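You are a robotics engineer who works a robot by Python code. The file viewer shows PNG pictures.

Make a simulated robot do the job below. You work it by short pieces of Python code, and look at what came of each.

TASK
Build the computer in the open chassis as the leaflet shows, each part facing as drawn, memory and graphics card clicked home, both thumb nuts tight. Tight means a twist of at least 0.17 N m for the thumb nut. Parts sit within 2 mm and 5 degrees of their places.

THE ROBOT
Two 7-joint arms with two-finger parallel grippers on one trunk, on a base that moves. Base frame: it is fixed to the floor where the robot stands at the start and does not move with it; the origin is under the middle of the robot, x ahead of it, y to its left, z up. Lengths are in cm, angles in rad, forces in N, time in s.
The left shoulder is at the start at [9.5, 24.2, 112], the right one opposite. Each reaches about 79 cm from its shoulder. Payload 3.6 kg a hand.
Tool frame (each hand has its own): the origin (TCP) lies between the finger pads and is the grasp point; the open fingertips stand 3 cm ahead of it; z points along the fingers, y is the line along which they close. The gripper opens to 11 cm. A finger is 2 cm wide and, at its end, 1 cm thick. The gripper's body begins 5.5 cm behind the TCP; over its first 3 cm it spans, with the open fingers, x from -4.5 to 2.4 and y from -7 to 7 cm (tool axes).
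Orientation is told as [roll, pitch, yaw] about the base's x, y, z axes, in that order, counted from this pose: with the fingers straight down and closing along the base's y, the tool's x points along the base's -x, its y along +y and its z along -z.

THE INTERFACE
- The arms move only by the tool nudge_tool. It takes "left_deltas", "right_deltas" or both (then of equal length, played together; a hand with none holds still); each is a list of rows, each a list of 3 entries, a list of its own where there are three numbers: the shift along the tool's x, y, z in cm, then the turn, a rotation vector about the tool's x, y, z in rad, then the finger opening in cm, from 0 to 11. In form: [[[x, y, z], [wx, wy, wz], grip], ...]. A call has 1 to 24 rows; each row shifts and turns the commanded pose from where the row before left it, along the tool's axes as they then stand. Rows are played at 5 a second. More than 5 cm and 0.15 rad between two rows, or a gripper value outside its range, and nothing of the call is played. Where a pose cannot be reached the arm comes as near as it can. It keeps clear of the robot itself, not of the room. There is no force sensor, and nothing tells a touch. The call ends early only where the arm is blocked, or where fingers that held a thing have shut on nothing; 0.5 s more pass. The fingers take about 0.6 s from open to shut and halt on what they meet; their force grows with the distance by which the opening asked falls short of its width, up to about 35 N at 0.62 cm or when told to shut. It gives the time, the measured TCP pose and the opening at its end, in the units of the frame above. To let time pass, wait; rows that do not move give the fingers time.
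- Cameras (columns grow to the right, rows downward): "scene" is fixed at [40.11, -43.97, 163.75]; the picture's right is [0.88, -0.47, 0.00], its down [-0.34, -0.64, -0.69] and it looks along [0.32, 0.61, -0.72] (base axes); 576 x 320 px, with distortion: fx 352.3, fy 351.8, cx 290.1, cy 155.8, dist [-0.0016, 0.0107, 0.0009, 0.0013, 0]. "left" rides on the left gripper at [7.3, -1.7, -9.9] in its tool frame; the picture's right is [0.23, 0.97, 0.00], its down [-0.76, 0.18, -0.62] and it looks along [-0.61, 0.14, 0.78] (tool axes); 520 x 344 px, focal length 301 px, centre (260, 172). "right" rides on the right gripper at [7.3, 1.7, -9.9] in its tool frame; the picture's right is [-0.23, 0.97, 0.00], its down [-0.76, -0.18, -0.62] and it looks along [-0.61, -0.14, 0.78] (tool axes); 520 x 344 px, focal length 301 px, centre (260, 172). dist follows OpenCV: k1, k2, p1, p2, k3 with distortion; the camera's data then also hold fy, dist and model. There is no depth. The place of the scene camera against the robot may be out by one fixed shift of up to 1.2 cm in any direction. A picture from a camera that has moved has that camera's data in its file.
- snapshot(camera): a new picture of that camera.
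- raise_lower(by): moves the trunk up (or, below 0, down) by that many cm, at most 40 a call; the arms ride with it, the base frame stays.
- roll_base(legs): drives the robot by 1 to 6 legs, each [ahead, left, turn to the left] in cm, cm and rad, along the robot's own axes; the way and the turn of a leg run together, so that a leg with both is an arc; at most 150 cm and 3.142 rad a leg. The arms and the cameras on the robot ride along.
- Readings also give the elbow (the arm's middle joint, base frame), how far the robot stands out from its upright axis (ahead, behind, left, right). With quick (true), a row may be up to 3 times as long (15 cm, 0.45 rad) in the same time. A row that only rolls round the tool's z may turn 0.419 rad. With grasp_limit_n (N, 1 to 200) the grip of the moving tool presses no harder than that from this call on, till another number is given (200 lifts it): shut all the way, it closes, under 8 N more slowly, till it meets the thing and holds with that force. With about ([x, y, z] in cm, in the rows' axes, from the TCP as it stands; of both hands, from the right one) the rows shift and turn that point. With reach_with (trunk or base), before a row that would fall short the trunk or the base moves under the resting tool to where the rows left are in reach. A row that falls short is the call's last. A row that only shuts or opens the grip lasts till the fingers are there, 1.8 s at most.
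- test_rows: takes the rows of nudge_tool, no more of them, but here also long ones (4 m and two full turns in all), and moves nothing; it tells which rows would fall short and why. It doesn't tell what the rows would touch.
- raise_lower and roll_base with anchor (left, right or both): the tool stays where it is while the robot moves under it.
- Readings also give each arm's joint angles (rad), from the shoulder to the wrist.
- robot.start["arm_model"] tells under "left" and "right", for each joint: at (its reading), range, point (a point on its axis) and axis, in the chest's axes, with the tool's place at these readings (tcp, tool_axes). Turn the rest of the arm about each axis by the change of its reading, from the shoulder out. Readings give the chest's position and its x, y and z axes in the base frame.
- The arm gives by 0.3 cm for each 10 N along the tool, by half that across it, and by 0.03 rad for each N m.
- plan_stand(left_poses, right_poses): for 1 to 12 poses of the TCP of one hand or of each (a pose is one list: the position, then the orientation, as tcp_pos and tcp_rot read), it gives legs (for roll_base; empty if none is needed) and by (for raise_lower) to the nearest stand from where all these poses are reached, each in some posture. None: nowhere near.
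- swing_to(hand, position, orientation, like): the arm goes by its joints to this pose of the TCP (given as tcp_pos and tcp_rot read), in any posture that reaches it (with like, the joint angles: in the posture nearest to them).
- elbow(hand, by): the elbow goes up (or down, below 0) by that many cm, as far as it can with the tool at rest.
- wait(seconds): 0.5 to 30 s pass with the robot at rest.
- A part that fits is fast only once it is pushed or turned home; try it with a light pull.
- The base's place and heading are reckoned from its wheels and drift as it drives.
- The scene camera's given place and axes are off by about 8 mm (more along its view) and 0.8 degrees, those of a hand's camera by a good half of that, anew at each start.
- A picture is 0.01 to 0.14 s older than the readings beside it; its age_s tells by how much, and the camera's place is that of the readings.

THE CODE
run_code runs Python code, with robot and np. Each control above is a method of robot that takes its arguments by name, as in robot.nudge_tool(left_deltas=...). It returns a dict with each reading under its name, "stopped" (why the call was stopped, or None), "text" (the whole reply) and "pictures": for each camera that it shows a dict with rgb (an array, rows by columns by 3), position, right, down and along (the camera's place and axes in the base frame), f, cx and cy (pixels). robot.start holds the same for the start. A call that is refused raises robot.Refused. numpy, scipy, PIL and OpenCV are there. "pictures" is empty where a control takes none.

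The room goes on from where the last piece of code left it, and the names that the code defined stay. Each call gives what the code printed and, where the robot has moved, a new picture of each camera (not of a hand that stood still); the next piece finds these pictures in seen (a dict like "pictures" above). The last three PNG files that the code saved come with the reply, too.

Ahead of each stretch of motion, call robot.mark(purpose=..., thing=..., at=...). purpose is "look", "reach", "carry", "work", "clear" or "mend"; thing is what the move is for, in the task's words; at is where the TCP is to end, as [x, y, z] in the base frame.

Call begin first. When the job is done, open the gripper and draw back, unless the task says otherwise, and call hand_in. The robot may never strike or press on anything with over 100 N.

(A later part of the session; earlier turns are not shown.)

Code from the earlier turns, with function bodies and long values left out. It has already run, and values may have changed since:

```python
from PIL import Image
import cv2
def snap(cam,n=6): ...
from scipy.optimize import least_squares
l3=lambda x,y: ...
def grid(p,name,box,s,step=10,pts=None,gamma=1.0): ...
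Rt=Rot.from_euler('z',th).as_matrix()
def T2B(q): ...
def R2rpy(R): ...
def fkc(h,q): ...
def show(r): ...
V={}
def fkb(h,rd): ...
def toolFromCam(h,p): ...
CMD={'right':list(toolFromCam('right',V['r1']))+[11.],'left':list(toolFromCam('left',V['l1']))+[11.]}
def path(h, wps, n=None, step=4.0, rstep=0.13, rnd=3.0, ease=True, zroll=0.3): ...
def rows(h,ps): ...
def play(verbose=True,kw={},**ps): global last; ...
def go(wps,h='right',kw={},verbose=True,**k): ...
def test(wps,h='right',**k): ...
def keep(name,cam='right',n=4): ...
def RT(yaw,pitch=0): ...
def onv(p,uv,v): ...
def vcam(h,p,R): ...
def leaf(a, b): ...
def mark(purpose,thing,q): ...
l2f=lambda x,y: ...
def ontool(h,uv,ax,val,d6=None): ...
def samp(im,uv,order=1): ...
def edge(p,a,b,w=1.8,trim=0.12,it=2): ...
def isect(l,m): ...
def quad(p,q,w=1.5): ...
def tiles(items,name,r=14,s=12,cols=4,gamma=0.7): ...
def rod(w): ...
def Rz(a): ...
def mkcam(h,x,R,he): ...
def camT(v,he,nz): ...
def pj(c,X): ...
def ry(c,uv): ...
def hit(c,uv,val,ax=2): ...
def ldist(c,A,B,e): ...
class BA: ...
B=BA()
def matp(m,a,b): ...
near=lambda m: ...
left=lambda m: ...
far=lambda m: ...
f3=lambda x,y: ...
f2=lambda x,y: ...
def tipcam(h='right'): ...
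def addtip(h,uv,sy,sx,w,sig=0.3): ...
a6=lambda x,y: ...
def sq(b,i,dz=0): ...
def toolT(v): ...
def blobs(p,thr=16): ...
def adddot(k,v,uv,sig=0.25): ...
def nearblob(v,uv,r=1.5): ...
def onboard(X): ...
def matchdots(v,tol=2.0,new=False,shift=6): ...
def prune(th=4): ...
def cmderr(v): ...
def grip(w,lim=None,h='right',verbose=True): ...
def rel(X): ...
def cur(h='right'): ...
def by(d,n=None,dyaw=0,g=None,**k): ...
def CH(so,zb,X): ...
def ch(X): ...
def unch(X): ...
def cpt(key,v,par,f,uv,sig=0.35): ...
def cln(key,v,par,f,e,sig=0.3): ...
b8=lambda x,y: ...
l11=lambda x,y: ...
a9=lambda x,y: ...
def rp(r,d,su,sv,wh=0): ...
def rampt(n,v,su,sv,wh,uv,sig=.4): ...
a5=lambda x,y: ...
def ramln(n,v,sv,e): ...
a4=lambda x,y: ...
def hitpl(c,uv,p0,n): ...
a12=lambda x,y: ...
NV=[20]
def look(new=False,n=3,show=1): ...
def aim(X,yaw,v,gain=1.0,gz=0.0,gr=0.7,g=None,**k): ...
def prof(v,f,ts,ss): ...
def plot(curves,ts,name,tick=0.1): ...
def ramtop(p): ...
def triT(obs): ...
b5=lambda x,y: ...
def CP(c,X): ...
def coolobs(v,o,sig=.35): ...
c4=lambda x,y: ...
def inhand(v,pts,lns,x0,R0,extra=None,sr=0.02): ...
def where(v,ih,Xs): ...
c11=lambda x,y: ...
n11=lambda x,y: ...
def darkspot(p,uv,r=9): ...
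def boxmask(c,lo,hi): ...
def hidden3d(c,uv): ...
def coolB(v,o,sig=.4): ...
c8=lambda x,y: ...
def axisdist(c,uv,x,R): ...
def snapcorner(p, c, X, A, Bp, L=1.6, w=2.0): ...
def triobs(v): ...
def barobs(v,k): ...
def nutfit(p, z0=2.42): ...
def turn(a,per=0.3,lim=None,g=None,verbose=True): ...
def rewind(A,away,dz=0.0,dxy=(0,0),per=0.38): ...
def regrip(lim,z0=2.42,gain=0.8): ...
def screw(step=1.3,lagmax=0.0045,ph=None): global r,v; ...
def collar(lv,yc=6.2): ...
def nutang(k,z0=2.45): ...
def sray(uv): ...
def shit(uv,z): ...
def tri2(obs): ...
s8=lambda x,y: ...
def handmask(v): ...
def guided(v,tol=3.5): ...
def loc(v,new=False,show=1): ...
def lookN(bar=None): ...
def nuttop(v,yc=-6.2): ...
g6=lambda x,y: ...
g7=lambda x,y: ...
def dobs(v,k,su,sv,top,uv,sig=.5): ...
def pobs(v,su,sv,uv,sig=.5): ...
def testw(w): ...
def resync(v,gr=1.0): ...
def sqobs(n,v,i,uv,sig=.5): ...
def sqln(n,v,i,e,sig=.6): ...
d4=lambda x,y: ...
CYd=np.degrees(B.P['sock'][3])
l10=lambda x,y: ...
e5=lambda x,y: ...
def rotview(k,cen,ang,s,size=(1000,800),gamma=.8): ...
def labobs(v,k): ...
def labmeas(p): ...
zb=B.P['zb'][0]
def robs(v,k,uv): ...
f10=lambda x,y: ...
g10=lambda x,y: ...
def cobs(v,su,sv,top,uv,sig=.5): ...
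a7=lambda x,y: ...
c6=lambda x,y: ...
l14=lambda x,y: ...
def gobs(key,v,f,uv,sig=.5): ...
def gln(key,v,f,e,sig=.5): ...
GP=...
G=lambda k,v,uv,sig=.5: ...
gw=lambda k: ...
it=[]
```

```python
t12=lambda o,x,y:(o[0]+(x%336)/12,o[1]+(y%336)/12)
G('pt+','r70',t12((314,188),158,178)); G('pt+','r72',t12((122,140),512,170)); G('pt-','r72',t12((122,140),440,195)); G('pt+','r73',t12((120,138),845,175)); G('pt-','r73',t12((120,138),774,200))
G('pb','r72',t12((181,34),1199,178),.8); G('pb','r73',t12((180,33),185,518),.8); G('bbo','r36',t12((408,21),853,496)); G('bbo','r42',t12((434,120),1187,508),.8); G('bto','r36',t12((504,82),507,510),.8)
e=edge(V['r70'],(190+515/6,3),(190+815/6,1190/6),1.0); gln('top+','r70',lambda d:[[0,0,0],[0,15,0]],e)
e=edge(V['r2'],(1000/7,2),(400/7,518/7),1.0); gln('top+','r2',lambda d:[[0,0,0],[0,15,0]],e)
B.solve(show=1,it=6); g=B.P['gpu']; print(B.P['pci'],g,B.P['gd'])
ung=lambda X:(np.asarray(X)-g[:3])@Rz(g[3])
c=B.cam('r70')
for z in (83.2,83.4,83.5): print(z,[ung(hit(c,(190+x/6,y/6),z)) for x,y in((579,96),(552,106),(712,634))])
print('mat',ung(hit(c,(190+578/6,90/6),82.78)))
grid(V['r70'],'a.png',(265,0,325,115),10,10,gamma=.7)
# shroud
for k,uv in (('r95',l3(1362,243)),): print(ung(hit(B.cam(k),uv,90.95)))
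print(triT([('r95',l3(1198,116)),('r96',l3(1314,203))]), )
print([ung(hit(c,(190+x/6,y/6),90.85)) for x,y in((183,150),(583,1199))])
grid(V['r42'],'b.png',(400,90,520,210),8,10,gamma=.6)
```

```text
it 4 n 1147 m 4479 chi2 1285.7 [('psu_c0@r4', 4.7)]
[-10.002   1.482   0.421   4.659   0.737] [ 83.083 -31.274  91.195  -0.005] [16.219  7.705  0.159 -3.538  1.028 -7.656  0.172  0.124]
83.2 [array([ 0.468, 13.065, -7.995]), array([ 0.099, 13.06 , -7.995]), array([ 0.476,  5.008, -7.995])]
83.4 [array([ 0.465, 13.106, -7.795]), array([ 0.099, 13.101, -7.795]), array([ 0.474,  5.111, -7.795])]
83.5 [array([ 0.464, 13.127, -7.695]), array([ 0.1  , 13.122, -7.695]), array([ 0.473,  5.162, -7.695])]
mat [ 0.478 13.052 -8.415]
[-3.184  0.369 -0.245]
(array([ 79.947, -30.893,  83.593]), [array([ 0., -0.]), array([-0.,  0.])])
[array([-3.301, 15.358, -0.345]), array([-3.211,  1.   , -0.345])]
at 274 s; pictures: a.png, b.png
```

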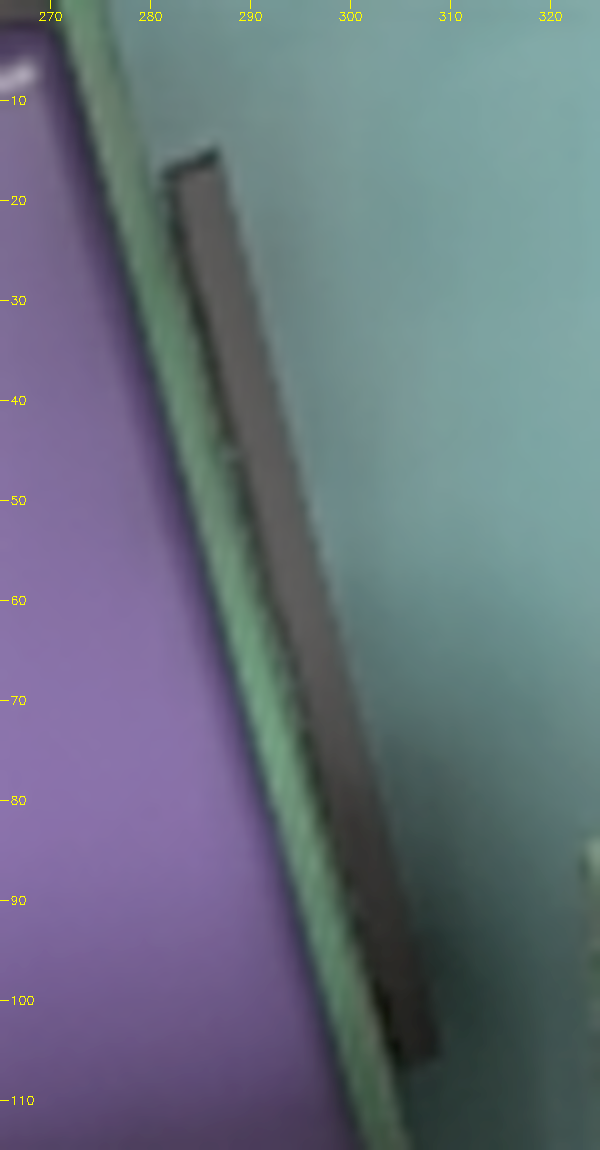

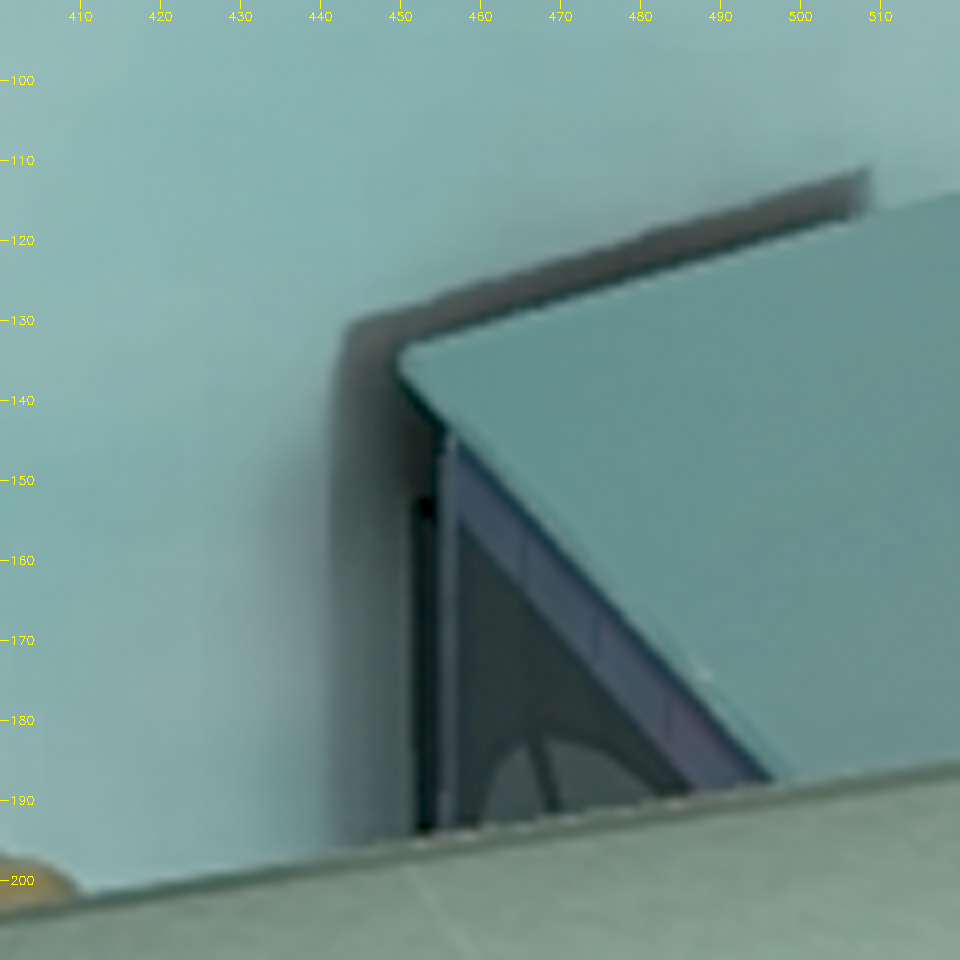

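```python
grid(V['r3'],'a.png',(105,0,255,100),9,10,gamma=.6)
grid(V['r70'],'b.png',(410,85,500,185),11,10,gamma=.6)
grid(V['r2'],'c.png',(115,40,210,140),11,10,gamma=.6)
print(unch(B.P['studL']),unch(B.P['studR']),B.P['dbay'])
print(ung(hit(B.cam('r70'),(288,45.5),83.2)))
print([unch(hit(B.cam(k),uv,zb+z)) for z in(.5,.7) for k,uv in (('r61',a7(495,367)),('r69',c6(355,342)),('r12',(195+345/9,200+208/9)))])
```

```text
[-0.001  6.216  3.265] [-0.004 -6.211  3.265] [-10.579 -14.786 -21.545   0.713   3.858   3.111  -0.853]
[ 0.012 10.876 -7.995]
[array([-10.083,   4.426,   0.488]), array([-10.059,   4.445,   0.488]), array([-10.135,   4.546,   0.488]), array([-9.953,  4.534,  0.688]), array([-9.949,  4.551,  0.688]), array([-9.923,  4.469,  0.688])]
at 274 s; pictures: a.png, b.png, c.png
```

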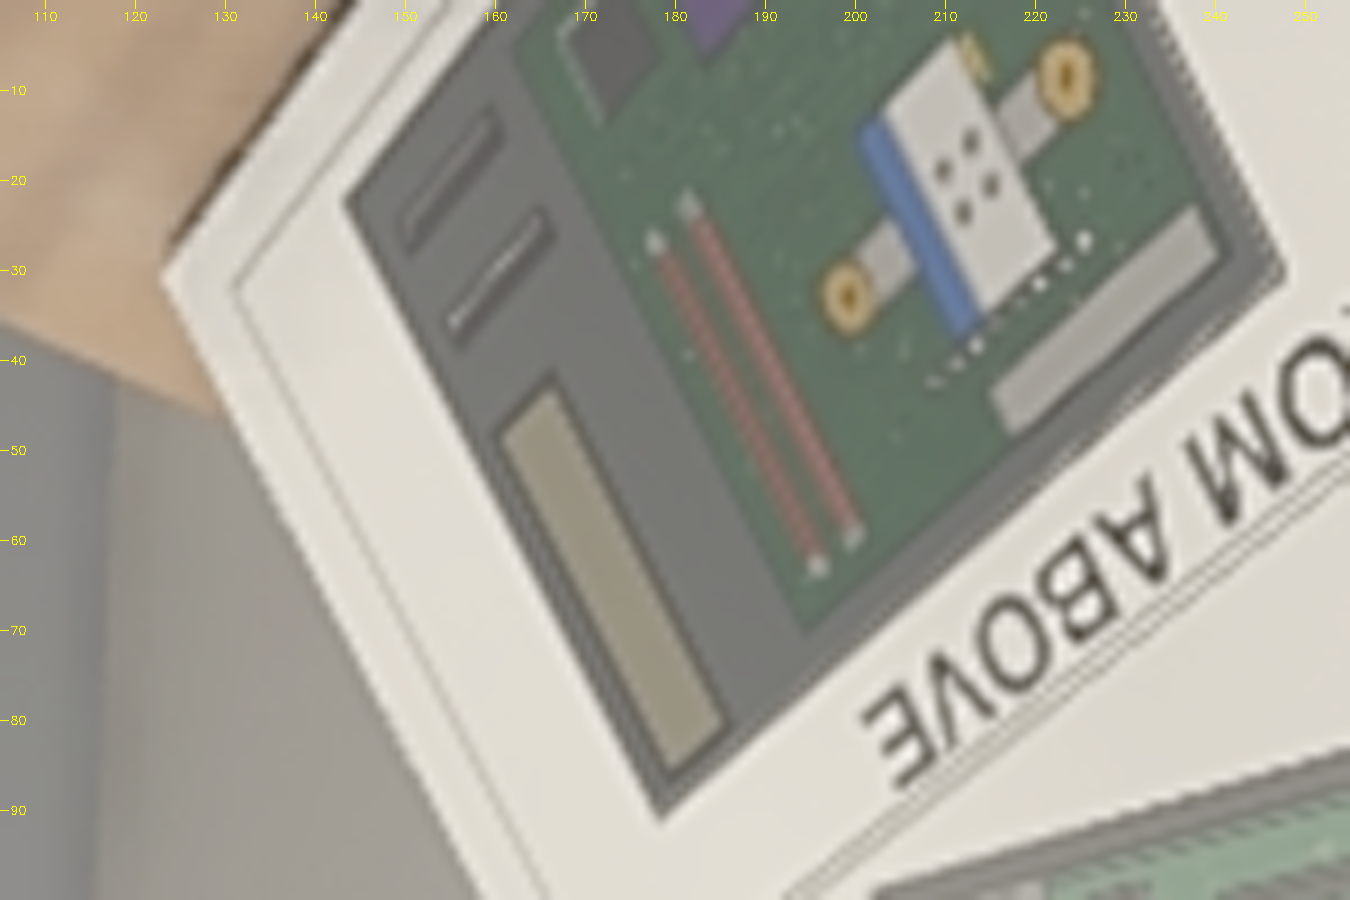

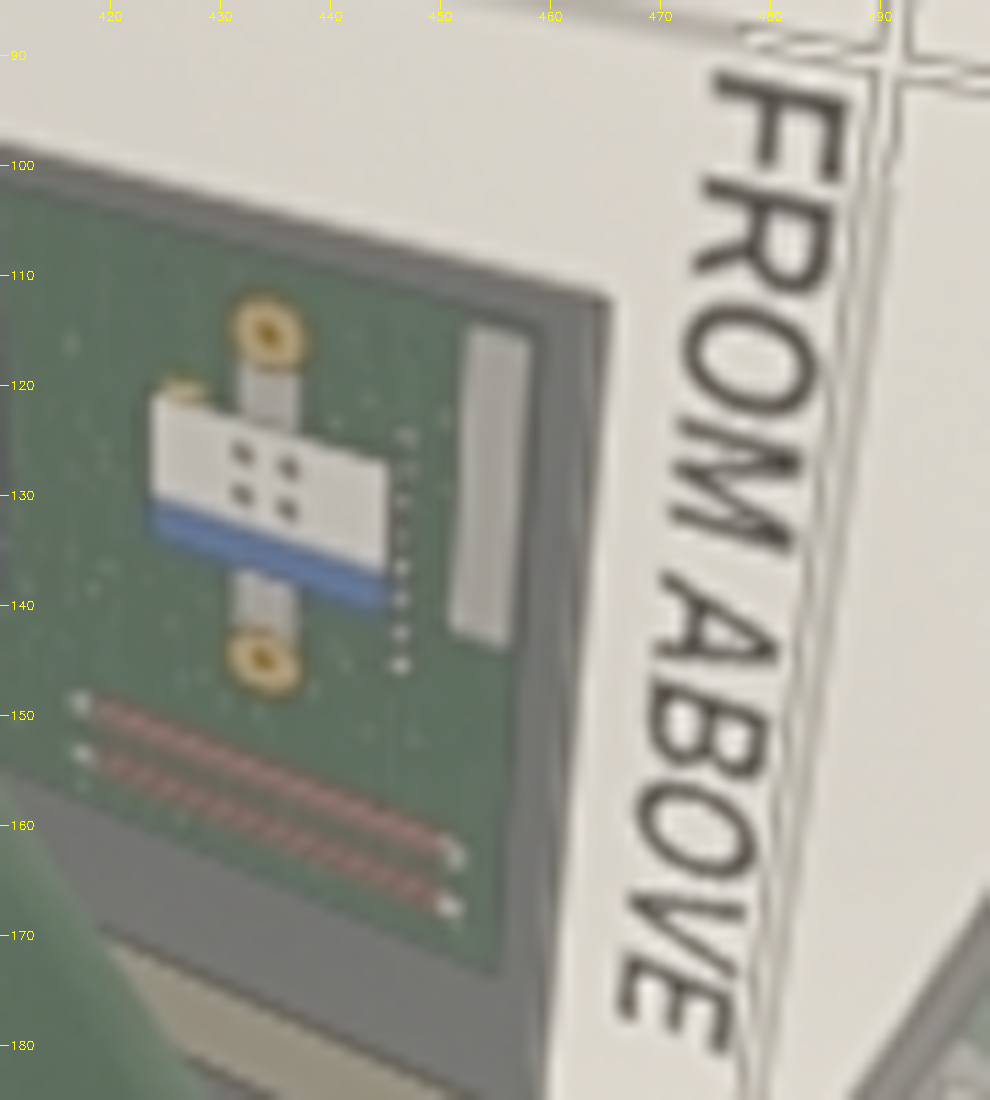

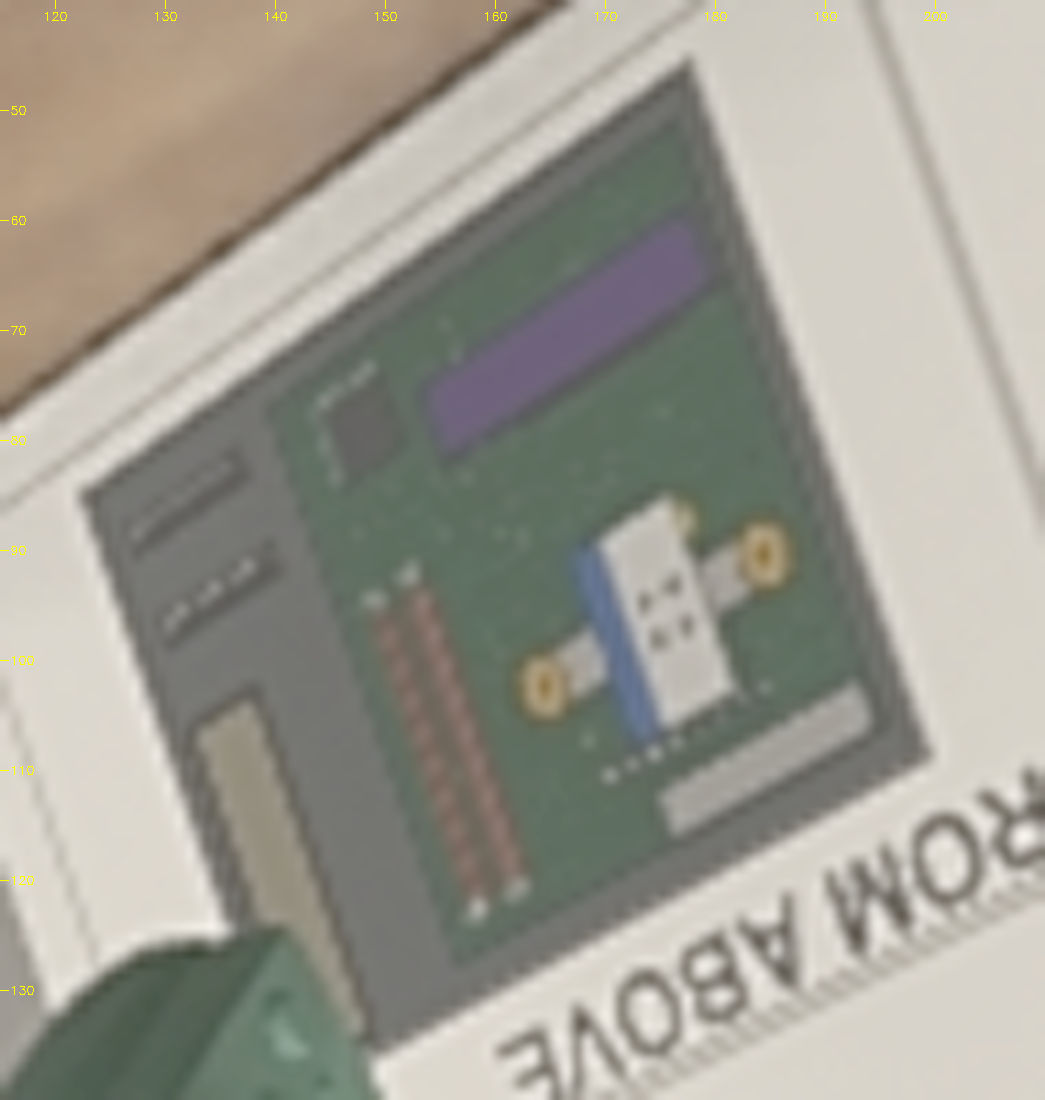

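```python
def rect(k,f,obs):
    X=np.array([o[0] for o in obs],float); uv=np.array([f(*o[1]) for o in obs])
    def mod(h,X):
        Y=(X[:,:2]-[-4,-8.5])/(1-X[:,2:]*h[8]); q=np.c_[Y,np.ones(len(Y))]@np.r_[h[:8],1].reshape(3,3).T; return q[:,:2]/q[:,2:]
    H,_=cv2.findHomography(X[:,:2]-[-4,-8.5],uv)
    o=least_squares(lambda h:np.r_[(mod(h,X)-uv).ravel(),h[8]/0.02*.3],np.r_[H.ravel()[:8],0]); print(o.x[8],o.fun.round(1))
    U,W=np.meshgrid(np.arange(10,-19,-.04),np.arange(12,-15,-.04),indexing='ij')
    m=mod(o.x,np.c_[U.ravel(),W.ravel(),np.full(U.size,8.2)]).reshape(*U.shape,2).astype(np.float32)-.5
    im=cv2.remap(np.array(V[k]['rgb']),m[...,0],m[...,1],cv2.INTER_CUBIC); im=np.clip(im*2.0,0,255).astype(np.uint8)
    for t in range(-14,12,2): cv2.line(im,(int((12-t)/.04),640),(int((12-t)/.04),660),(255,255,0),1); cv2.putText(im,str(t),(int((12-t)/.04)-8,675),0,.4,(255,255,0),1)
    for u_ in(-10.1,-13.1):
        for t in(8.08,-7.27): cv2.circle(im,(int((12-t)/.04),int((10-u_)/.04)),3,(255,255,0),1)
    return im
i1=rect('r2',lambda x,y:(115+x/11,40+y/11),[((0,6.2,4.5),(764,553)),((0,-6.2,4.5),(545,685)),((-6.15,-21.54,7.1),(250,697)),((-6.15,-25.54,7.1),(194,733)),((-6.85,-11,1.8),(410,574)),((-6.85,-13.2,1.8),(374,599)),((6.9,-11,1.8),(517,888)),((6.9,-13.2,1.8),(477,908)),((-14.79,-21.55,9),(185,498)),((-10.58,-21.55,9),(216,592)),((0,0,12),(666,614))])
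i2=rect('r70',lambda x,y:(410+x/11,85+y/11),[((0,6.2,4.5),(268,335)),((0,-6.2,4.5),(264,660)),((-6.85,-11,1.8),(81,702)),((-6.85,-13.2,1.8),(83,754)),((6.9,-11,1.8),(455,856)),((6.9,-13.2,1.8),(449,906)),((0,0,12),(266,481)),((8.15,-15.5,0),(497,977))])
Image.fromarray(np.hstack([i1,i2])).save('a.png')
```

```text
0.009116655315509073 [ 0.1 -0.3 -0.3 -0.1  0.1 -0.2 -0.1 -0.   0.1 -0.   0.3 -0.3 -0.2  0.1  0.3  0.  -0.1  0.1 -0.1  0.2 -0.1  0.5  0.1]
0.007059884360095902 [-0.3 -0.1 -0.1 -0.4  0.1  0.1 -0.1 -0.   0.2 -0.3  0.7  0.2  0.4  0.4 -0.8  0.1  0.1]
at 274 s; pictures: a.png
```

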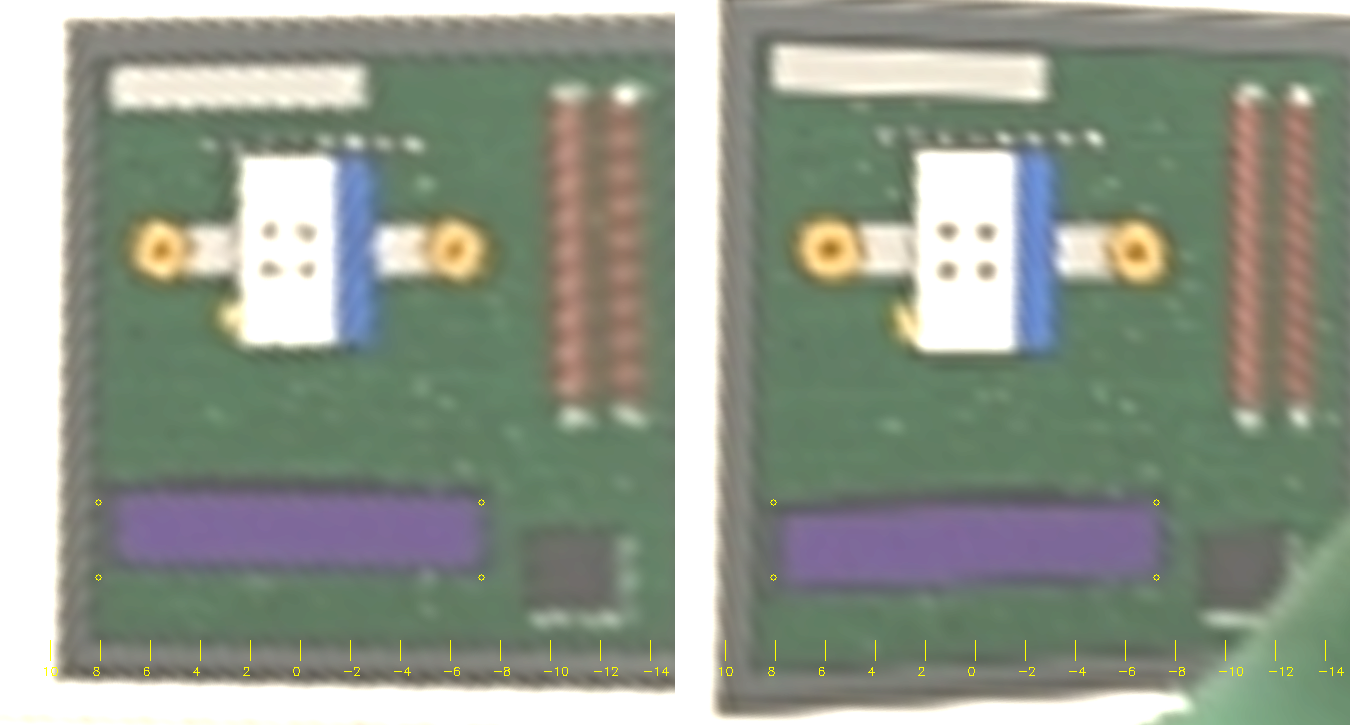

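```python
for i in range(8): print(i,B.P['lf%d'%i])
L=np.array([B.P['lf%d'%i] for i in range(8)]); co=np.linalg.lstsq(np.c_[L[:,1],L[:,2],np.ones(8)],L[:,0],rcond=None)[0]
for z in(83,90,95,100,105): print(z,[round(float(co@[vv,z,1]),1) for vv in(0,-15,-25)])
tc=tipcam()
def simcam(q,R): RR=Rt.T@R; return (np.array(q)+RR@tc[0],RR@tc[1],tc[2])
gW=lambda X:B.P['gpu'][:3]+np.asarray(X,float)@Rz(B.P['gpu'][3]).T
for q,y in (([85,-15,97],-110),([85,-17,96.5],-110),([84.5,-18,96.3],-120),([86,-17,96.3],-90),([86,-18,96.3],-105)):
    c=simcam(q,RT(y)); print(q,y,c[0],pj(c,gW([[0,13.4,-7.7],[0,13.4,-8.4],[0,4.8,-7.7],[0,4.8,-8.4]])).round(1).tolist())
```

```text
0 [ 99.443 -24.215  97.572]
1 [ 96.944 -19.813  93.528]
2 [ 93.496 -31.751  86.703]
3 [ 93.166 -28.31   87.195]
4 [ 99.338 -25.174  98.286]
5 [ 94.764 -24.937  90.958]
6 [ 91.146 -39.137  82.568]
7 [ 94.278 -27.235  89.359]
83 [89.4, 90.2, 90.7]
90 [93.5, 94.3, 94.7]
95 [96.5, 97.2, 97.7]
100 [99.4, 100.1, 100.6]
105 [102.3, 103.0, 103.5]
[85, -15, 97] -110 [ 88.545  -9.408 106.382] [[262.4, 92.7], [262.4, 89.1], [311.1, 164.6], [310.2, 160.3]]
[85, -17, 96.5] -110 [ 88.545 -11.408 105.882] [[248.0, 74.4], [248.3, 71.1], [301.7, 153.2], [300.9, 148.8]]
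[84.5, -18, 96.3] -120 [ 88.962 -13.108 105.682] [[247.6, 63.1], [248.0, 60.0], [317.5, 137.0], [316.4, 132.8]]
[86, -17, 96.3] -90 [ 87.418 -10.533 105.682] [[227.6, 72.1], [228.4, 68.8], [254.7, 162.5], [254.8, 158.1]]
[86, -18, 96.3] -105 [ 89.044 -12.12  105.682] [[227.5, 68.6], [228.3, 65.3], [278.1, 153.2], [277.7, 148.8]]
at 274 s; pictures: none, as the robot has not moved
```

```python
w=[(T2B(cur()+[0,0,6.3]),None,5.8),(T2B([83,-4,99]),RT(-65),6.2),(T2B([86,-18,96.8]),RT(-105),6.2)]
testw(w)
mark('clear','power supply',cur()+[0,0,6])
play(right=[(T2B(cur()+[0,0,0.3]),CMD['right'][1],5.8)])
mark('reach','graphics card',[81.5,-22.3,90.5])
go(w,rnd=2.0)
v='r%d'%NV[0]; NV[0]+=1; p=keep(v,n=8); grid(p,'a.png',(195,30,315,190),8,10,gamma=.55)
s=snap('scene',4); grid(s,'b.png',(150,40,310,180),7,10)
```

```text
every row is in reach
right t 274.6 cmdT [78.782 17.218 90.2  ] e [ 0.15  -0.088 -0.09 ] [-0.002  0.001 -0.001] ecam [0. 0. 0.] [0. 0. 0.] w 5.82 q [1.646, 0.745, -1.477, 1.85, -2.306, 1.953, -2.487] elb [ 68.52 -10.11 108.79] chz 112.09
right t 278.5 cmdT [ 86.  -18.   96.8] e [ 0.016 -0.213 -0.13 ] [ 0.004  0.002 -0.005] ecam [0. 0. 0.] [0. 0. 0.] w 6.16 q [1.723, 1.281, -1.347, 1.333, -2.367, 2.143, -1.796] elb [ 57.878 -22.588 111.49 ] chz 112.04
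at 278 s; pictures: scene, right, a.png, b.png
```

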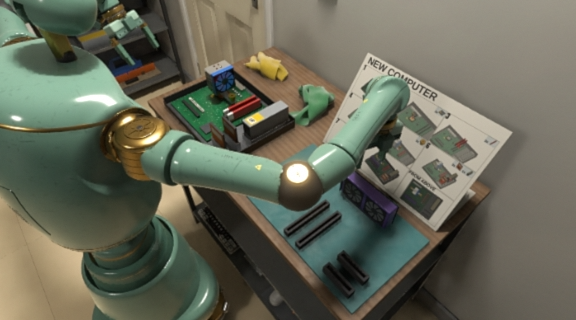

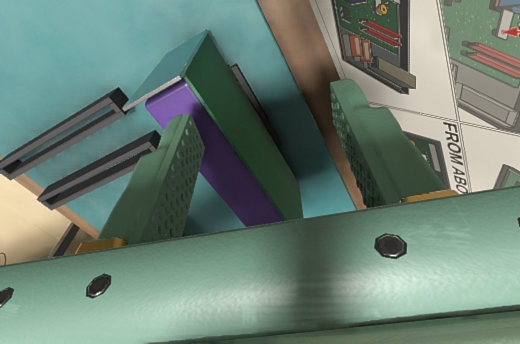

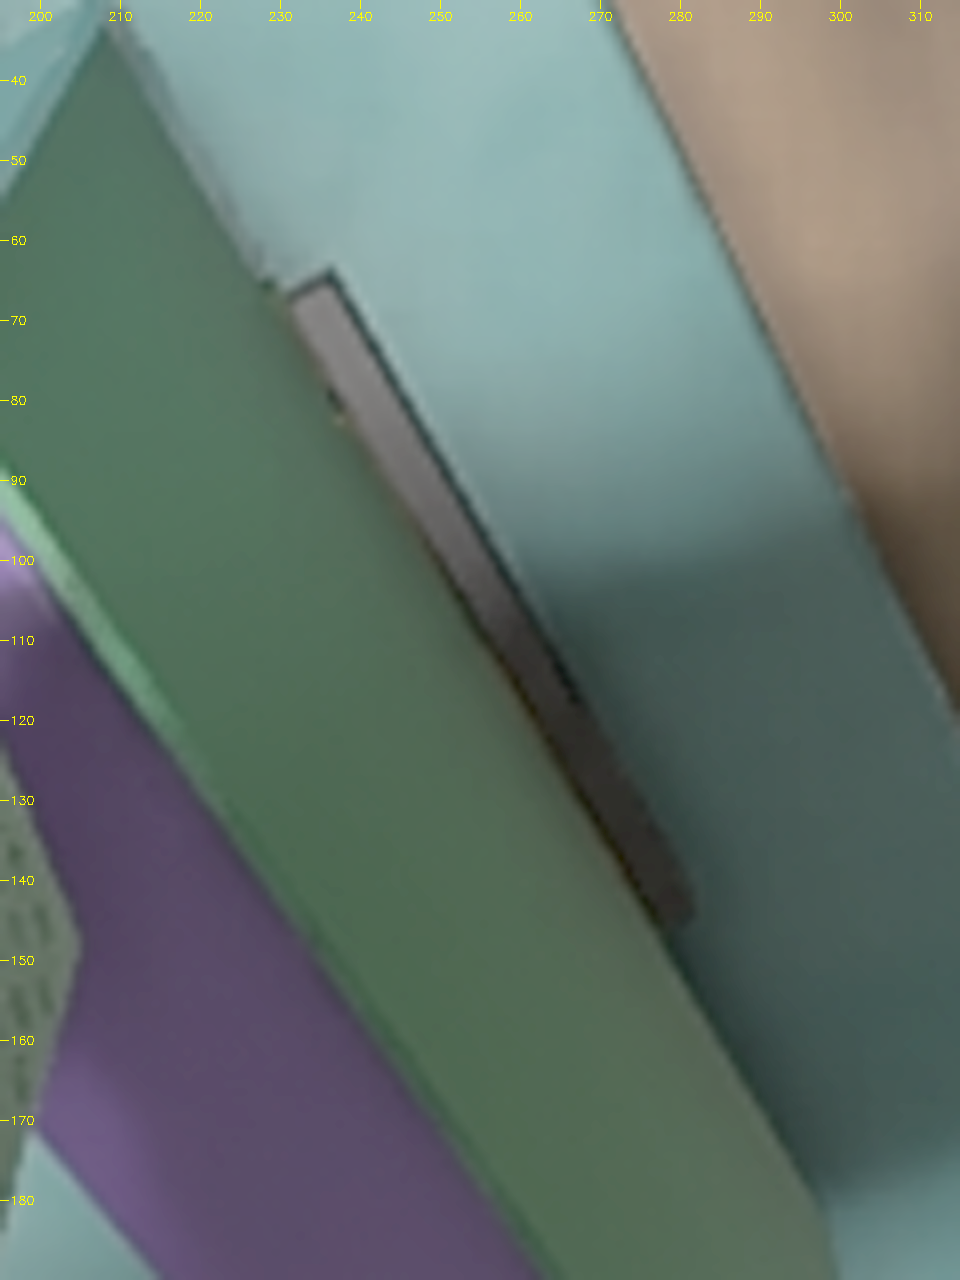

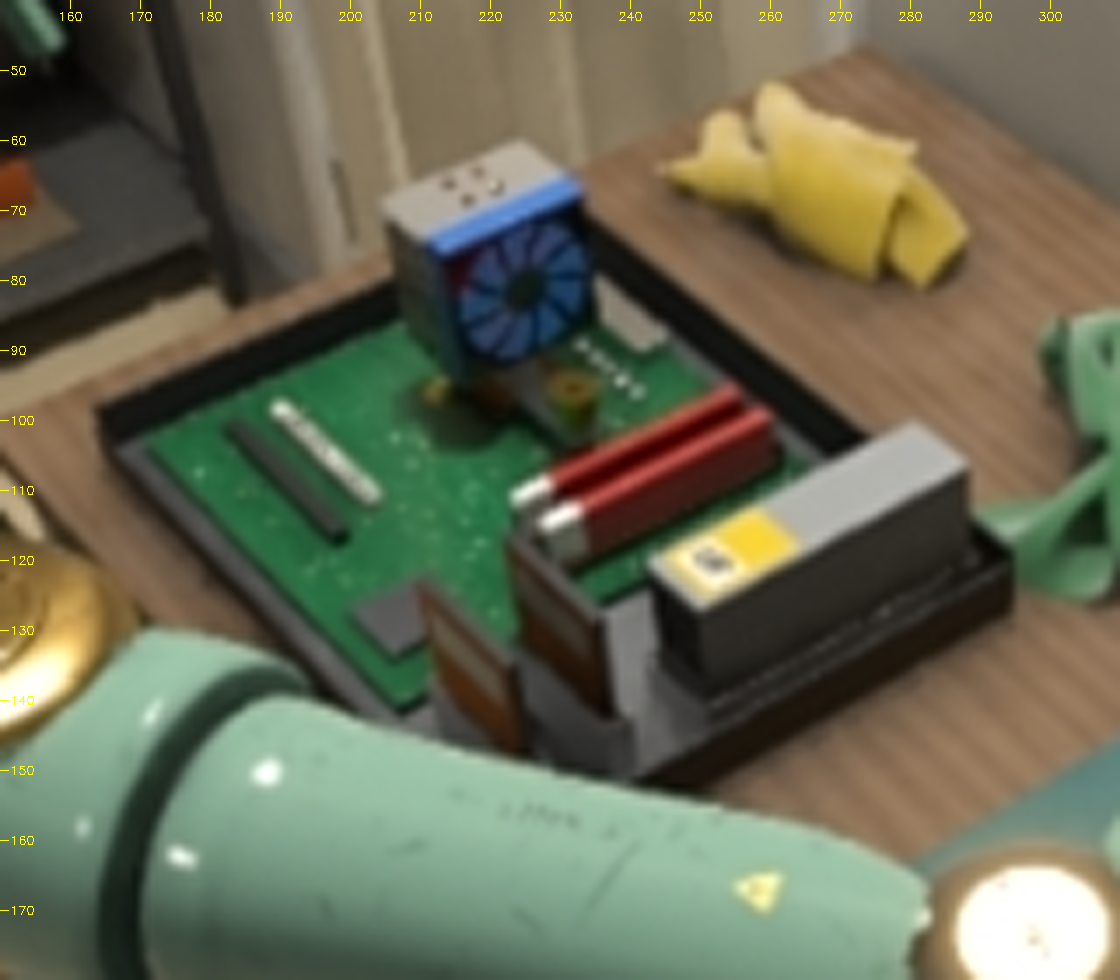

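```python
c=B.cam(v); pts=[pj(c,gw(k)) for k in ('bto','bti','bbo','bb+','bt+','bt+i','pb')]; print(np.round(pts,1))
grid(p,'a.png',(115,20,250,120),10,10,gamma=.6,pts=pts)
grid(p,'b.png',(218,55,250,92),28,5,gamma=.6)
grid(p,'c.png',(265,130,305,190),18,5,gamma=.45)
```

```text
[[121.4 108.2]
 [123.8 111. ]
 [165.   54.1]
 [206.6  28.7]
 [179.6  74.7]
 [181.9  77.9]
 [298.6 185.2]]
at 278 s; pictures: a.png, b.png, c.png
```

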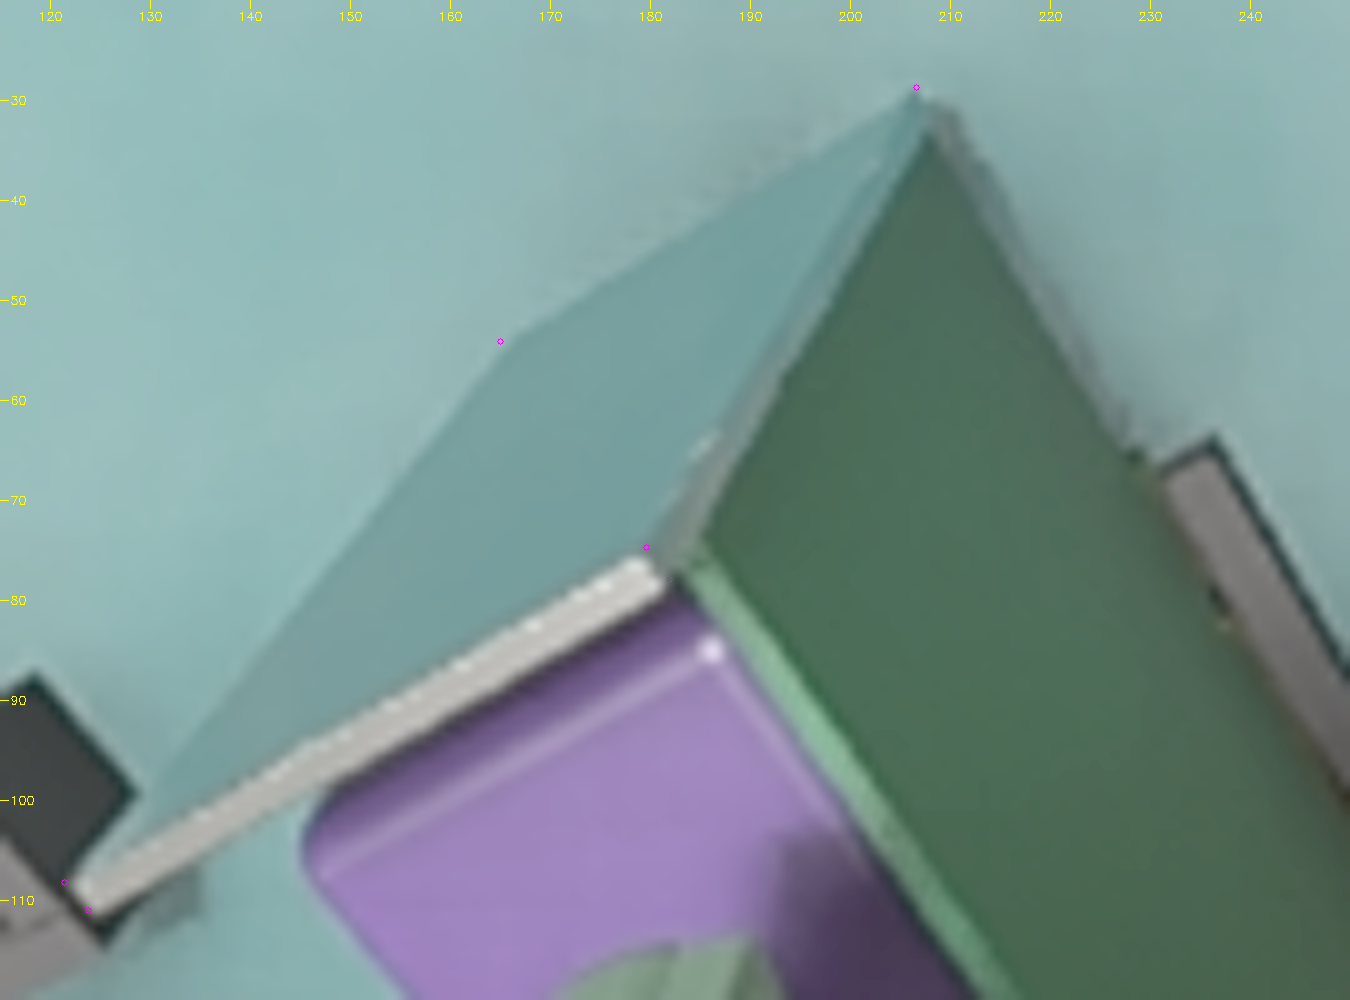

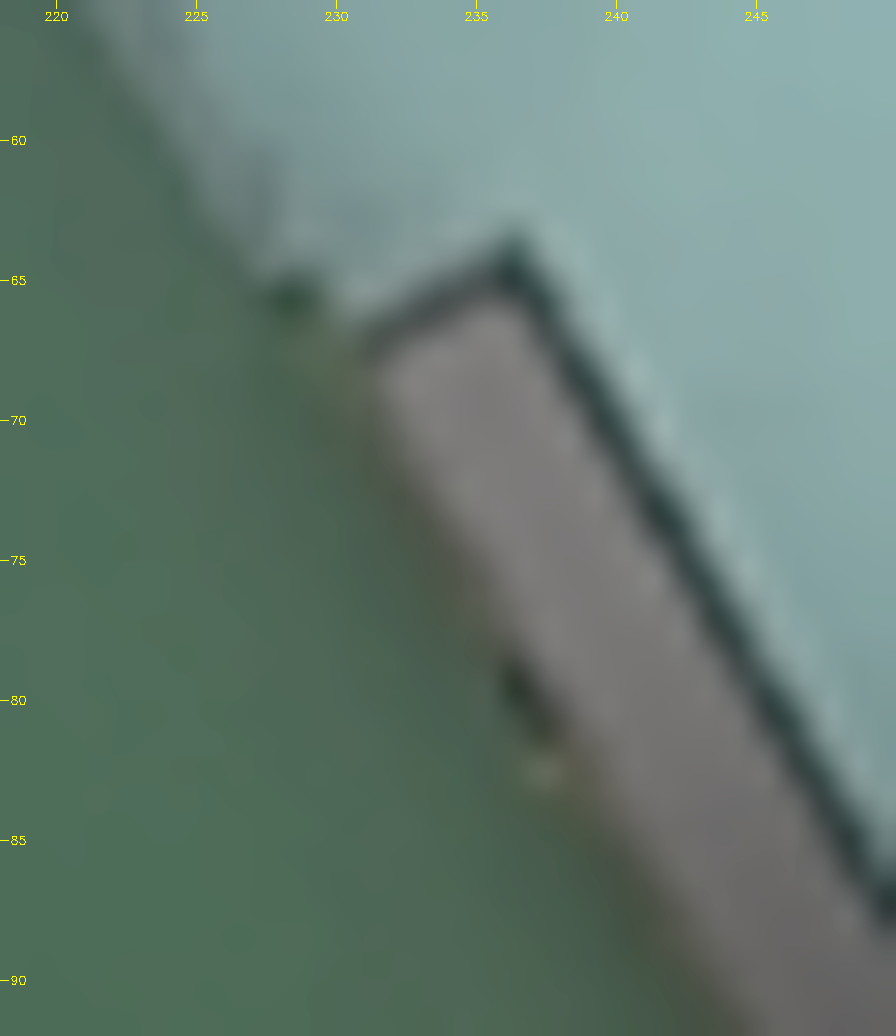

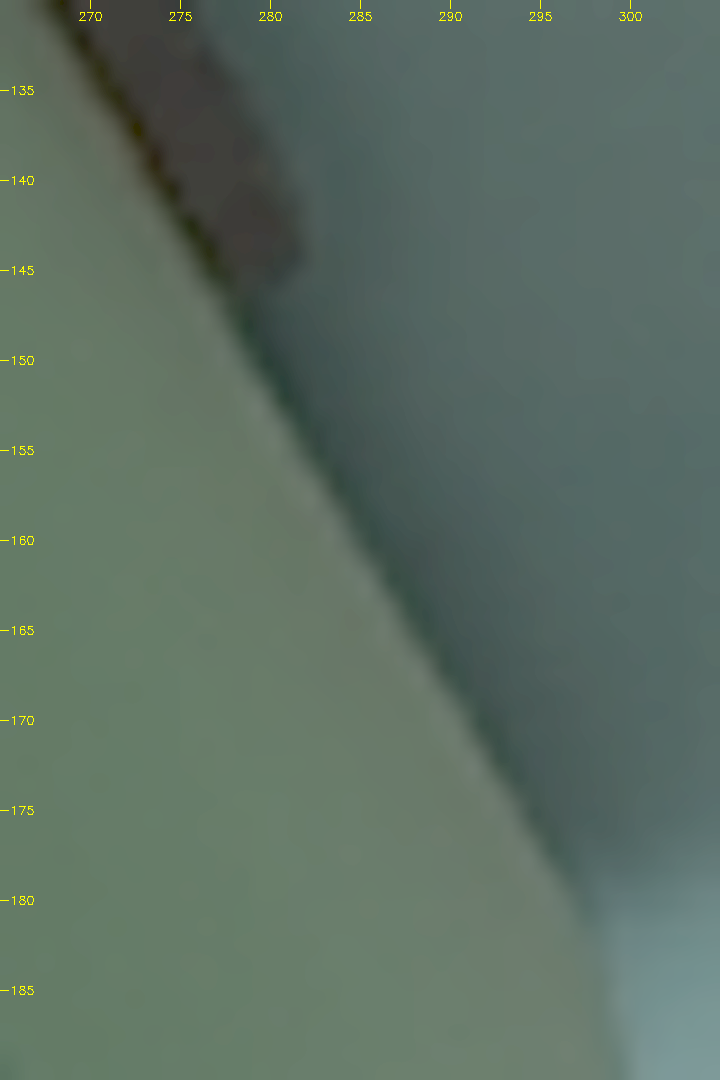

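```python
h10=lambda x,y:(115+x/10,20+y/10); h28=lambda x,y:(218+x/28,55+y/28); h18=lambda x,y:(265+x/18,130+y/18)
G('bto',v,h10(70,886)); G('bti',v,h10(96,915)); G('bbo',v,h10(508,342),.7); G('bb+',v,h10(917,90)); G('bt+',v,h10(641,551)); G('bt+i',v,h10(667,585)); G('pb',v,h18(592,900),1.2)
GP['pbL']=lambda d:[0,d[0]-d[6],-d[1]]; G('pbL',v,h10(930,126),1.0)
e=edge(p,h10(935,140),h10(1120,445),1.0); gln('bot1',v,lambda d:[[0,0,-d[1]],[0,15,-d[1]]],e)
e=edge(p,h18(290,420),h18(580,880),1.0); gln('bot2',v,lambda d:[[0,0,-d[1]],[0,15,-d[1]]],e)
B.par('rail',[.47,5.1,13.1,-8.0])
def railobs(v,k,uv,top=1,sig=.5): B.fpt('rail%d%d'%(k,top),v,['gpu','rail'],lambda g,r:g[:3]+Rz(g[3])@[r[0],r[1+k],r[3] if top else 82.78-g[2]],uv,sig)
railobs(v,1,h28(500,298)); railobs(v,1,h28(518,232),0); railobs(v,0,h18(308,270)); railobs('r70',1,(265+21.8,16.3)); railobs('r70',1,(265+21.7,14.7),0); railobs('r70',0,(265+44.0,105.5))
B.solve(show=1,it=6); g=B.P['gpu']; print(g,B.P['gd'],B.P['rail'],cmderr(v))
c=B.cam(v)
for nm,uv in (('end corner low',h28(300,268)),('end inner',h28(255,285)),('notch a',h28(510,655)),('notch mid',h28(530,705)),('notch b',h28(556,755))):
    print(nm,[ung(hit(c,uv,g[2]+z)).round(2) for z in(-7.7,-8.0,-8.4)])
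print([ung(hit(c,h10(*uv),g[2]-.3)) for uv in((303,860),(410,998),(712,650))])
vg0=v
```

```text
it 4 n 1157 m 4517 chi2 1311.7 [('psu_c0@r4', 4.7)]
[ 83.085 -31.279  91.176  -0.004] [16.231  7.78   0.159 -3.527  1.068 -7.62   0.181  0.092] [ 0.516  5.016 13.044 -7.861] (array([ 0.03 , -0.154, -0.106]), array([ 0.003,  0.003, -0.005]))
end corner low [array([ 0.13, 13.4 , -7.7 ]), array([ 0.05, 13.33, -8.  ]), array([-0.05, 13.23, -8.4 ])]
end inner [array([-0.  , 13.42, -7.7 ]), array([-0.08, 13.35, -8.  ]), array([-0.19, 13.25, -8.4 ])]
notch a [array([ 0.08, 12.23, -7.7 ]), array([ 0.  , 12.14, -8.  ]), array([-0.1 , 12.02, -8.4 ])]
notch mid [array([ 0.05, 12.08, -7.7 ]), array([-0.02, 11.99, -8.  ]), array([-0.13, 11.87, -8.4 ])]
notch b [array([ 0.04, 11.93, -7.7 ]), array([-0.03, 11.83, -8.  ]), array([-0.14, 11.71, -8.4 ])]
[array([-3.218, 15.463, -0.3  ]), array([-3.261, 14.521, -0.3  ]), array([-0.498, 15.375, -0.3  ])]
at 278 s; pictures: none, as the robot has not moved
```

```python
tq=gW([-1.6,9.02,-0.55]); print(tq); Rg=RT(-90+np.degrees(g[3])+.15)
tq=tq+[-.03,.18,.05]
go([(T2B(tq+[0,0,5.6]),Rg,6.0),(T2B(tq),Rg,5.0)],rnd=1.0,step=3)
v='r%d'%NV[0]; NV[0]+=1; p=keep(v,n=4); c=B.cam(v); r_=B.P['rail']
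grid(p,'a.png',(120,0,400,240),4,10,gamma=.6,pts=list(pj(c,gW([[0,t,0] for t in range(2,16,2)]+[[r_[0],r_[1],r_[3]],[r_[0],r_[2],r_[3]],[0,0,-7.78]]))))
```

```text
[ 81.523 -22.253  90.626]
right t 280.3 cmdT [ 81.493 -22.073  90.676] e [ 0.046 -0.137 -0.136] [-0.001 -0.     0.004] ecam [0. 0. 0.] [0. 0. 0.] w 4.93 q [1.562, 1.464, -1.386, 1.466, -2.18, 1.854, -1.957] elb [ 52.711 -25.21  110.72 ] chz 112.04
at 280 s; pictures: scene, right, a.png
```

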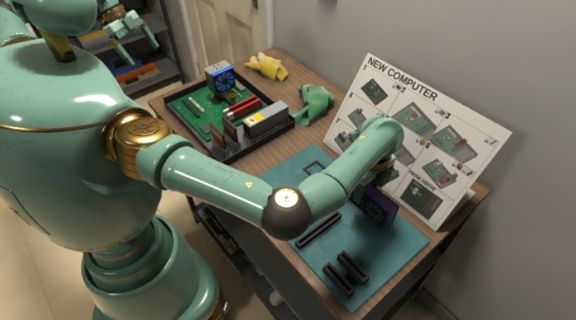

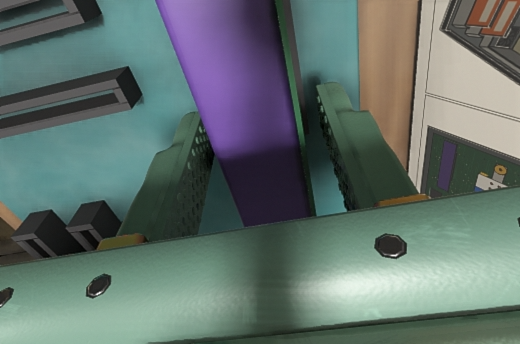

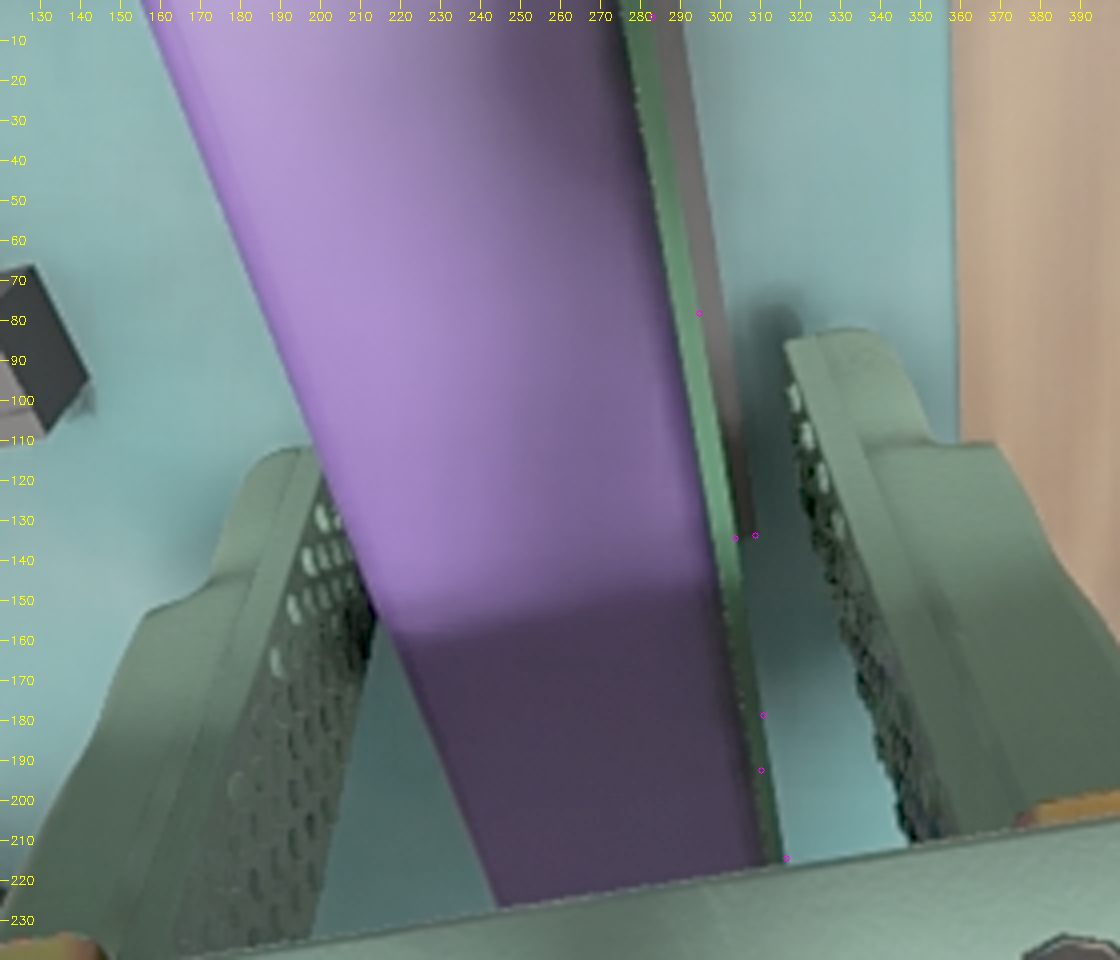

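```python
j4=lambda x,y:(120+x/4,y/4)
for nm,a_,b_,z in (('rh0',(33,676),(35,264),82.78),('rh1',(138,793),(90,378),82.78),('rh2',(105,945),(45,433),84.8)):
    B.pt(nm,vg0,h10(*a_),.4,z); B.pt(nm,v,j4(*b_),.4,z)
B.par('rh0',B.P['rh0'].copy(),[5,5,.05]); B.par('rh1',B.P['rh1'].copy(),[5,5,.05])
railobs(v,0,j4(755,538),sig=.7)
e=edge(p,j4(742,580),j4(785,855),1.0); gln('top+',v,lambda d:[[0,0,0],[0,8,0]],e,.3)
e=edge(p,j4(622,5),j4(718,560),1.0); gln('top-',v,lambda d:[[-d[2],0,0],[-d[2],8,0]],e,.3)
B.solve(show=1,it=5); g=B.P['gpu']; x,R=B.tool(v); print(g,B.P['gd'],B.P['rail'],'tool in gpu',ung(x),np.degrees(R2rpy(R)),cmderr(v)); vg1=v
ihg=(R.T@(g[:3]-x),R.T@Rz(g[3]))
if abs(ung(x)[0]+1.6)<.15: grip(0)
v='r%d'%NV[0]; NV[0]+=1; p=keep(v,n=4); vg2=v
grid(p,'a.png',(120,0,400,240),4,10,gamma=.6)
pc=B.P['pci']; CON=np.array([[-.08,9.02,-8.42],[-.08,13.27,-8.42],[-.08,4.77,-8.42]])
Rg2=Rz(B.P['sock'][3])@ihg[1].T; tg=ch([pc[0],pc[1],2.2])-Rg2@(ihg[0]+ihg[1]@CON[0]); print(tg,np.degrees(R2rpy(Rg2)))
Rb=RT(-90+CYd)
w=[(T2B(cur()+[0,0,5]),None),(T2B([74,-3,102.5]),Rb),(T2B([66.5,24,102.8]),Rb),(T2B([tg[0],35,102.3]),Rb),(T2B([tg[0],tg[1],98]),Rb),(T2B(tg),Rb),(T2B(tg-[0,0,4]),Rb)]
testw(w)
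```

```text
it 4 n 1172 m 4550 chi2 73438.5 [('rh1@r102', 160.5)]
[ 83.067 -31.301  91.166  -0.006] [16.121  7.869  0.163 -3.545  1.013 -7.702  0.184  0.082] [ 0.519  4.85  12.889 -8.038] tool in gpu [-1.615  9.68  -0.508] [ -0.206   0.382 -90.206] (array([ 0.016,  0.462, -0.019]), array([ 0.007,  0.004, -0.002]))
right t 281.2 cmdT [ 81.493 -22.073  90.676] e [ 0.052 -0.108 -0.116] [-0.001  0.002  0.001] ecam [0. 0. 0.] [0. 0. 0.] w 3.25 q [1.562, 1.463, -1.386, 1.464, -2.182, 1.861, -1.958] elb [ 52.711 -25.21  110.72 ] chz 112.04
[65.683 42.59  93.707] [ -0.206   0.382 -89.257]
every row is in reach
at 281 s; pictures: scene, right, a.png
```

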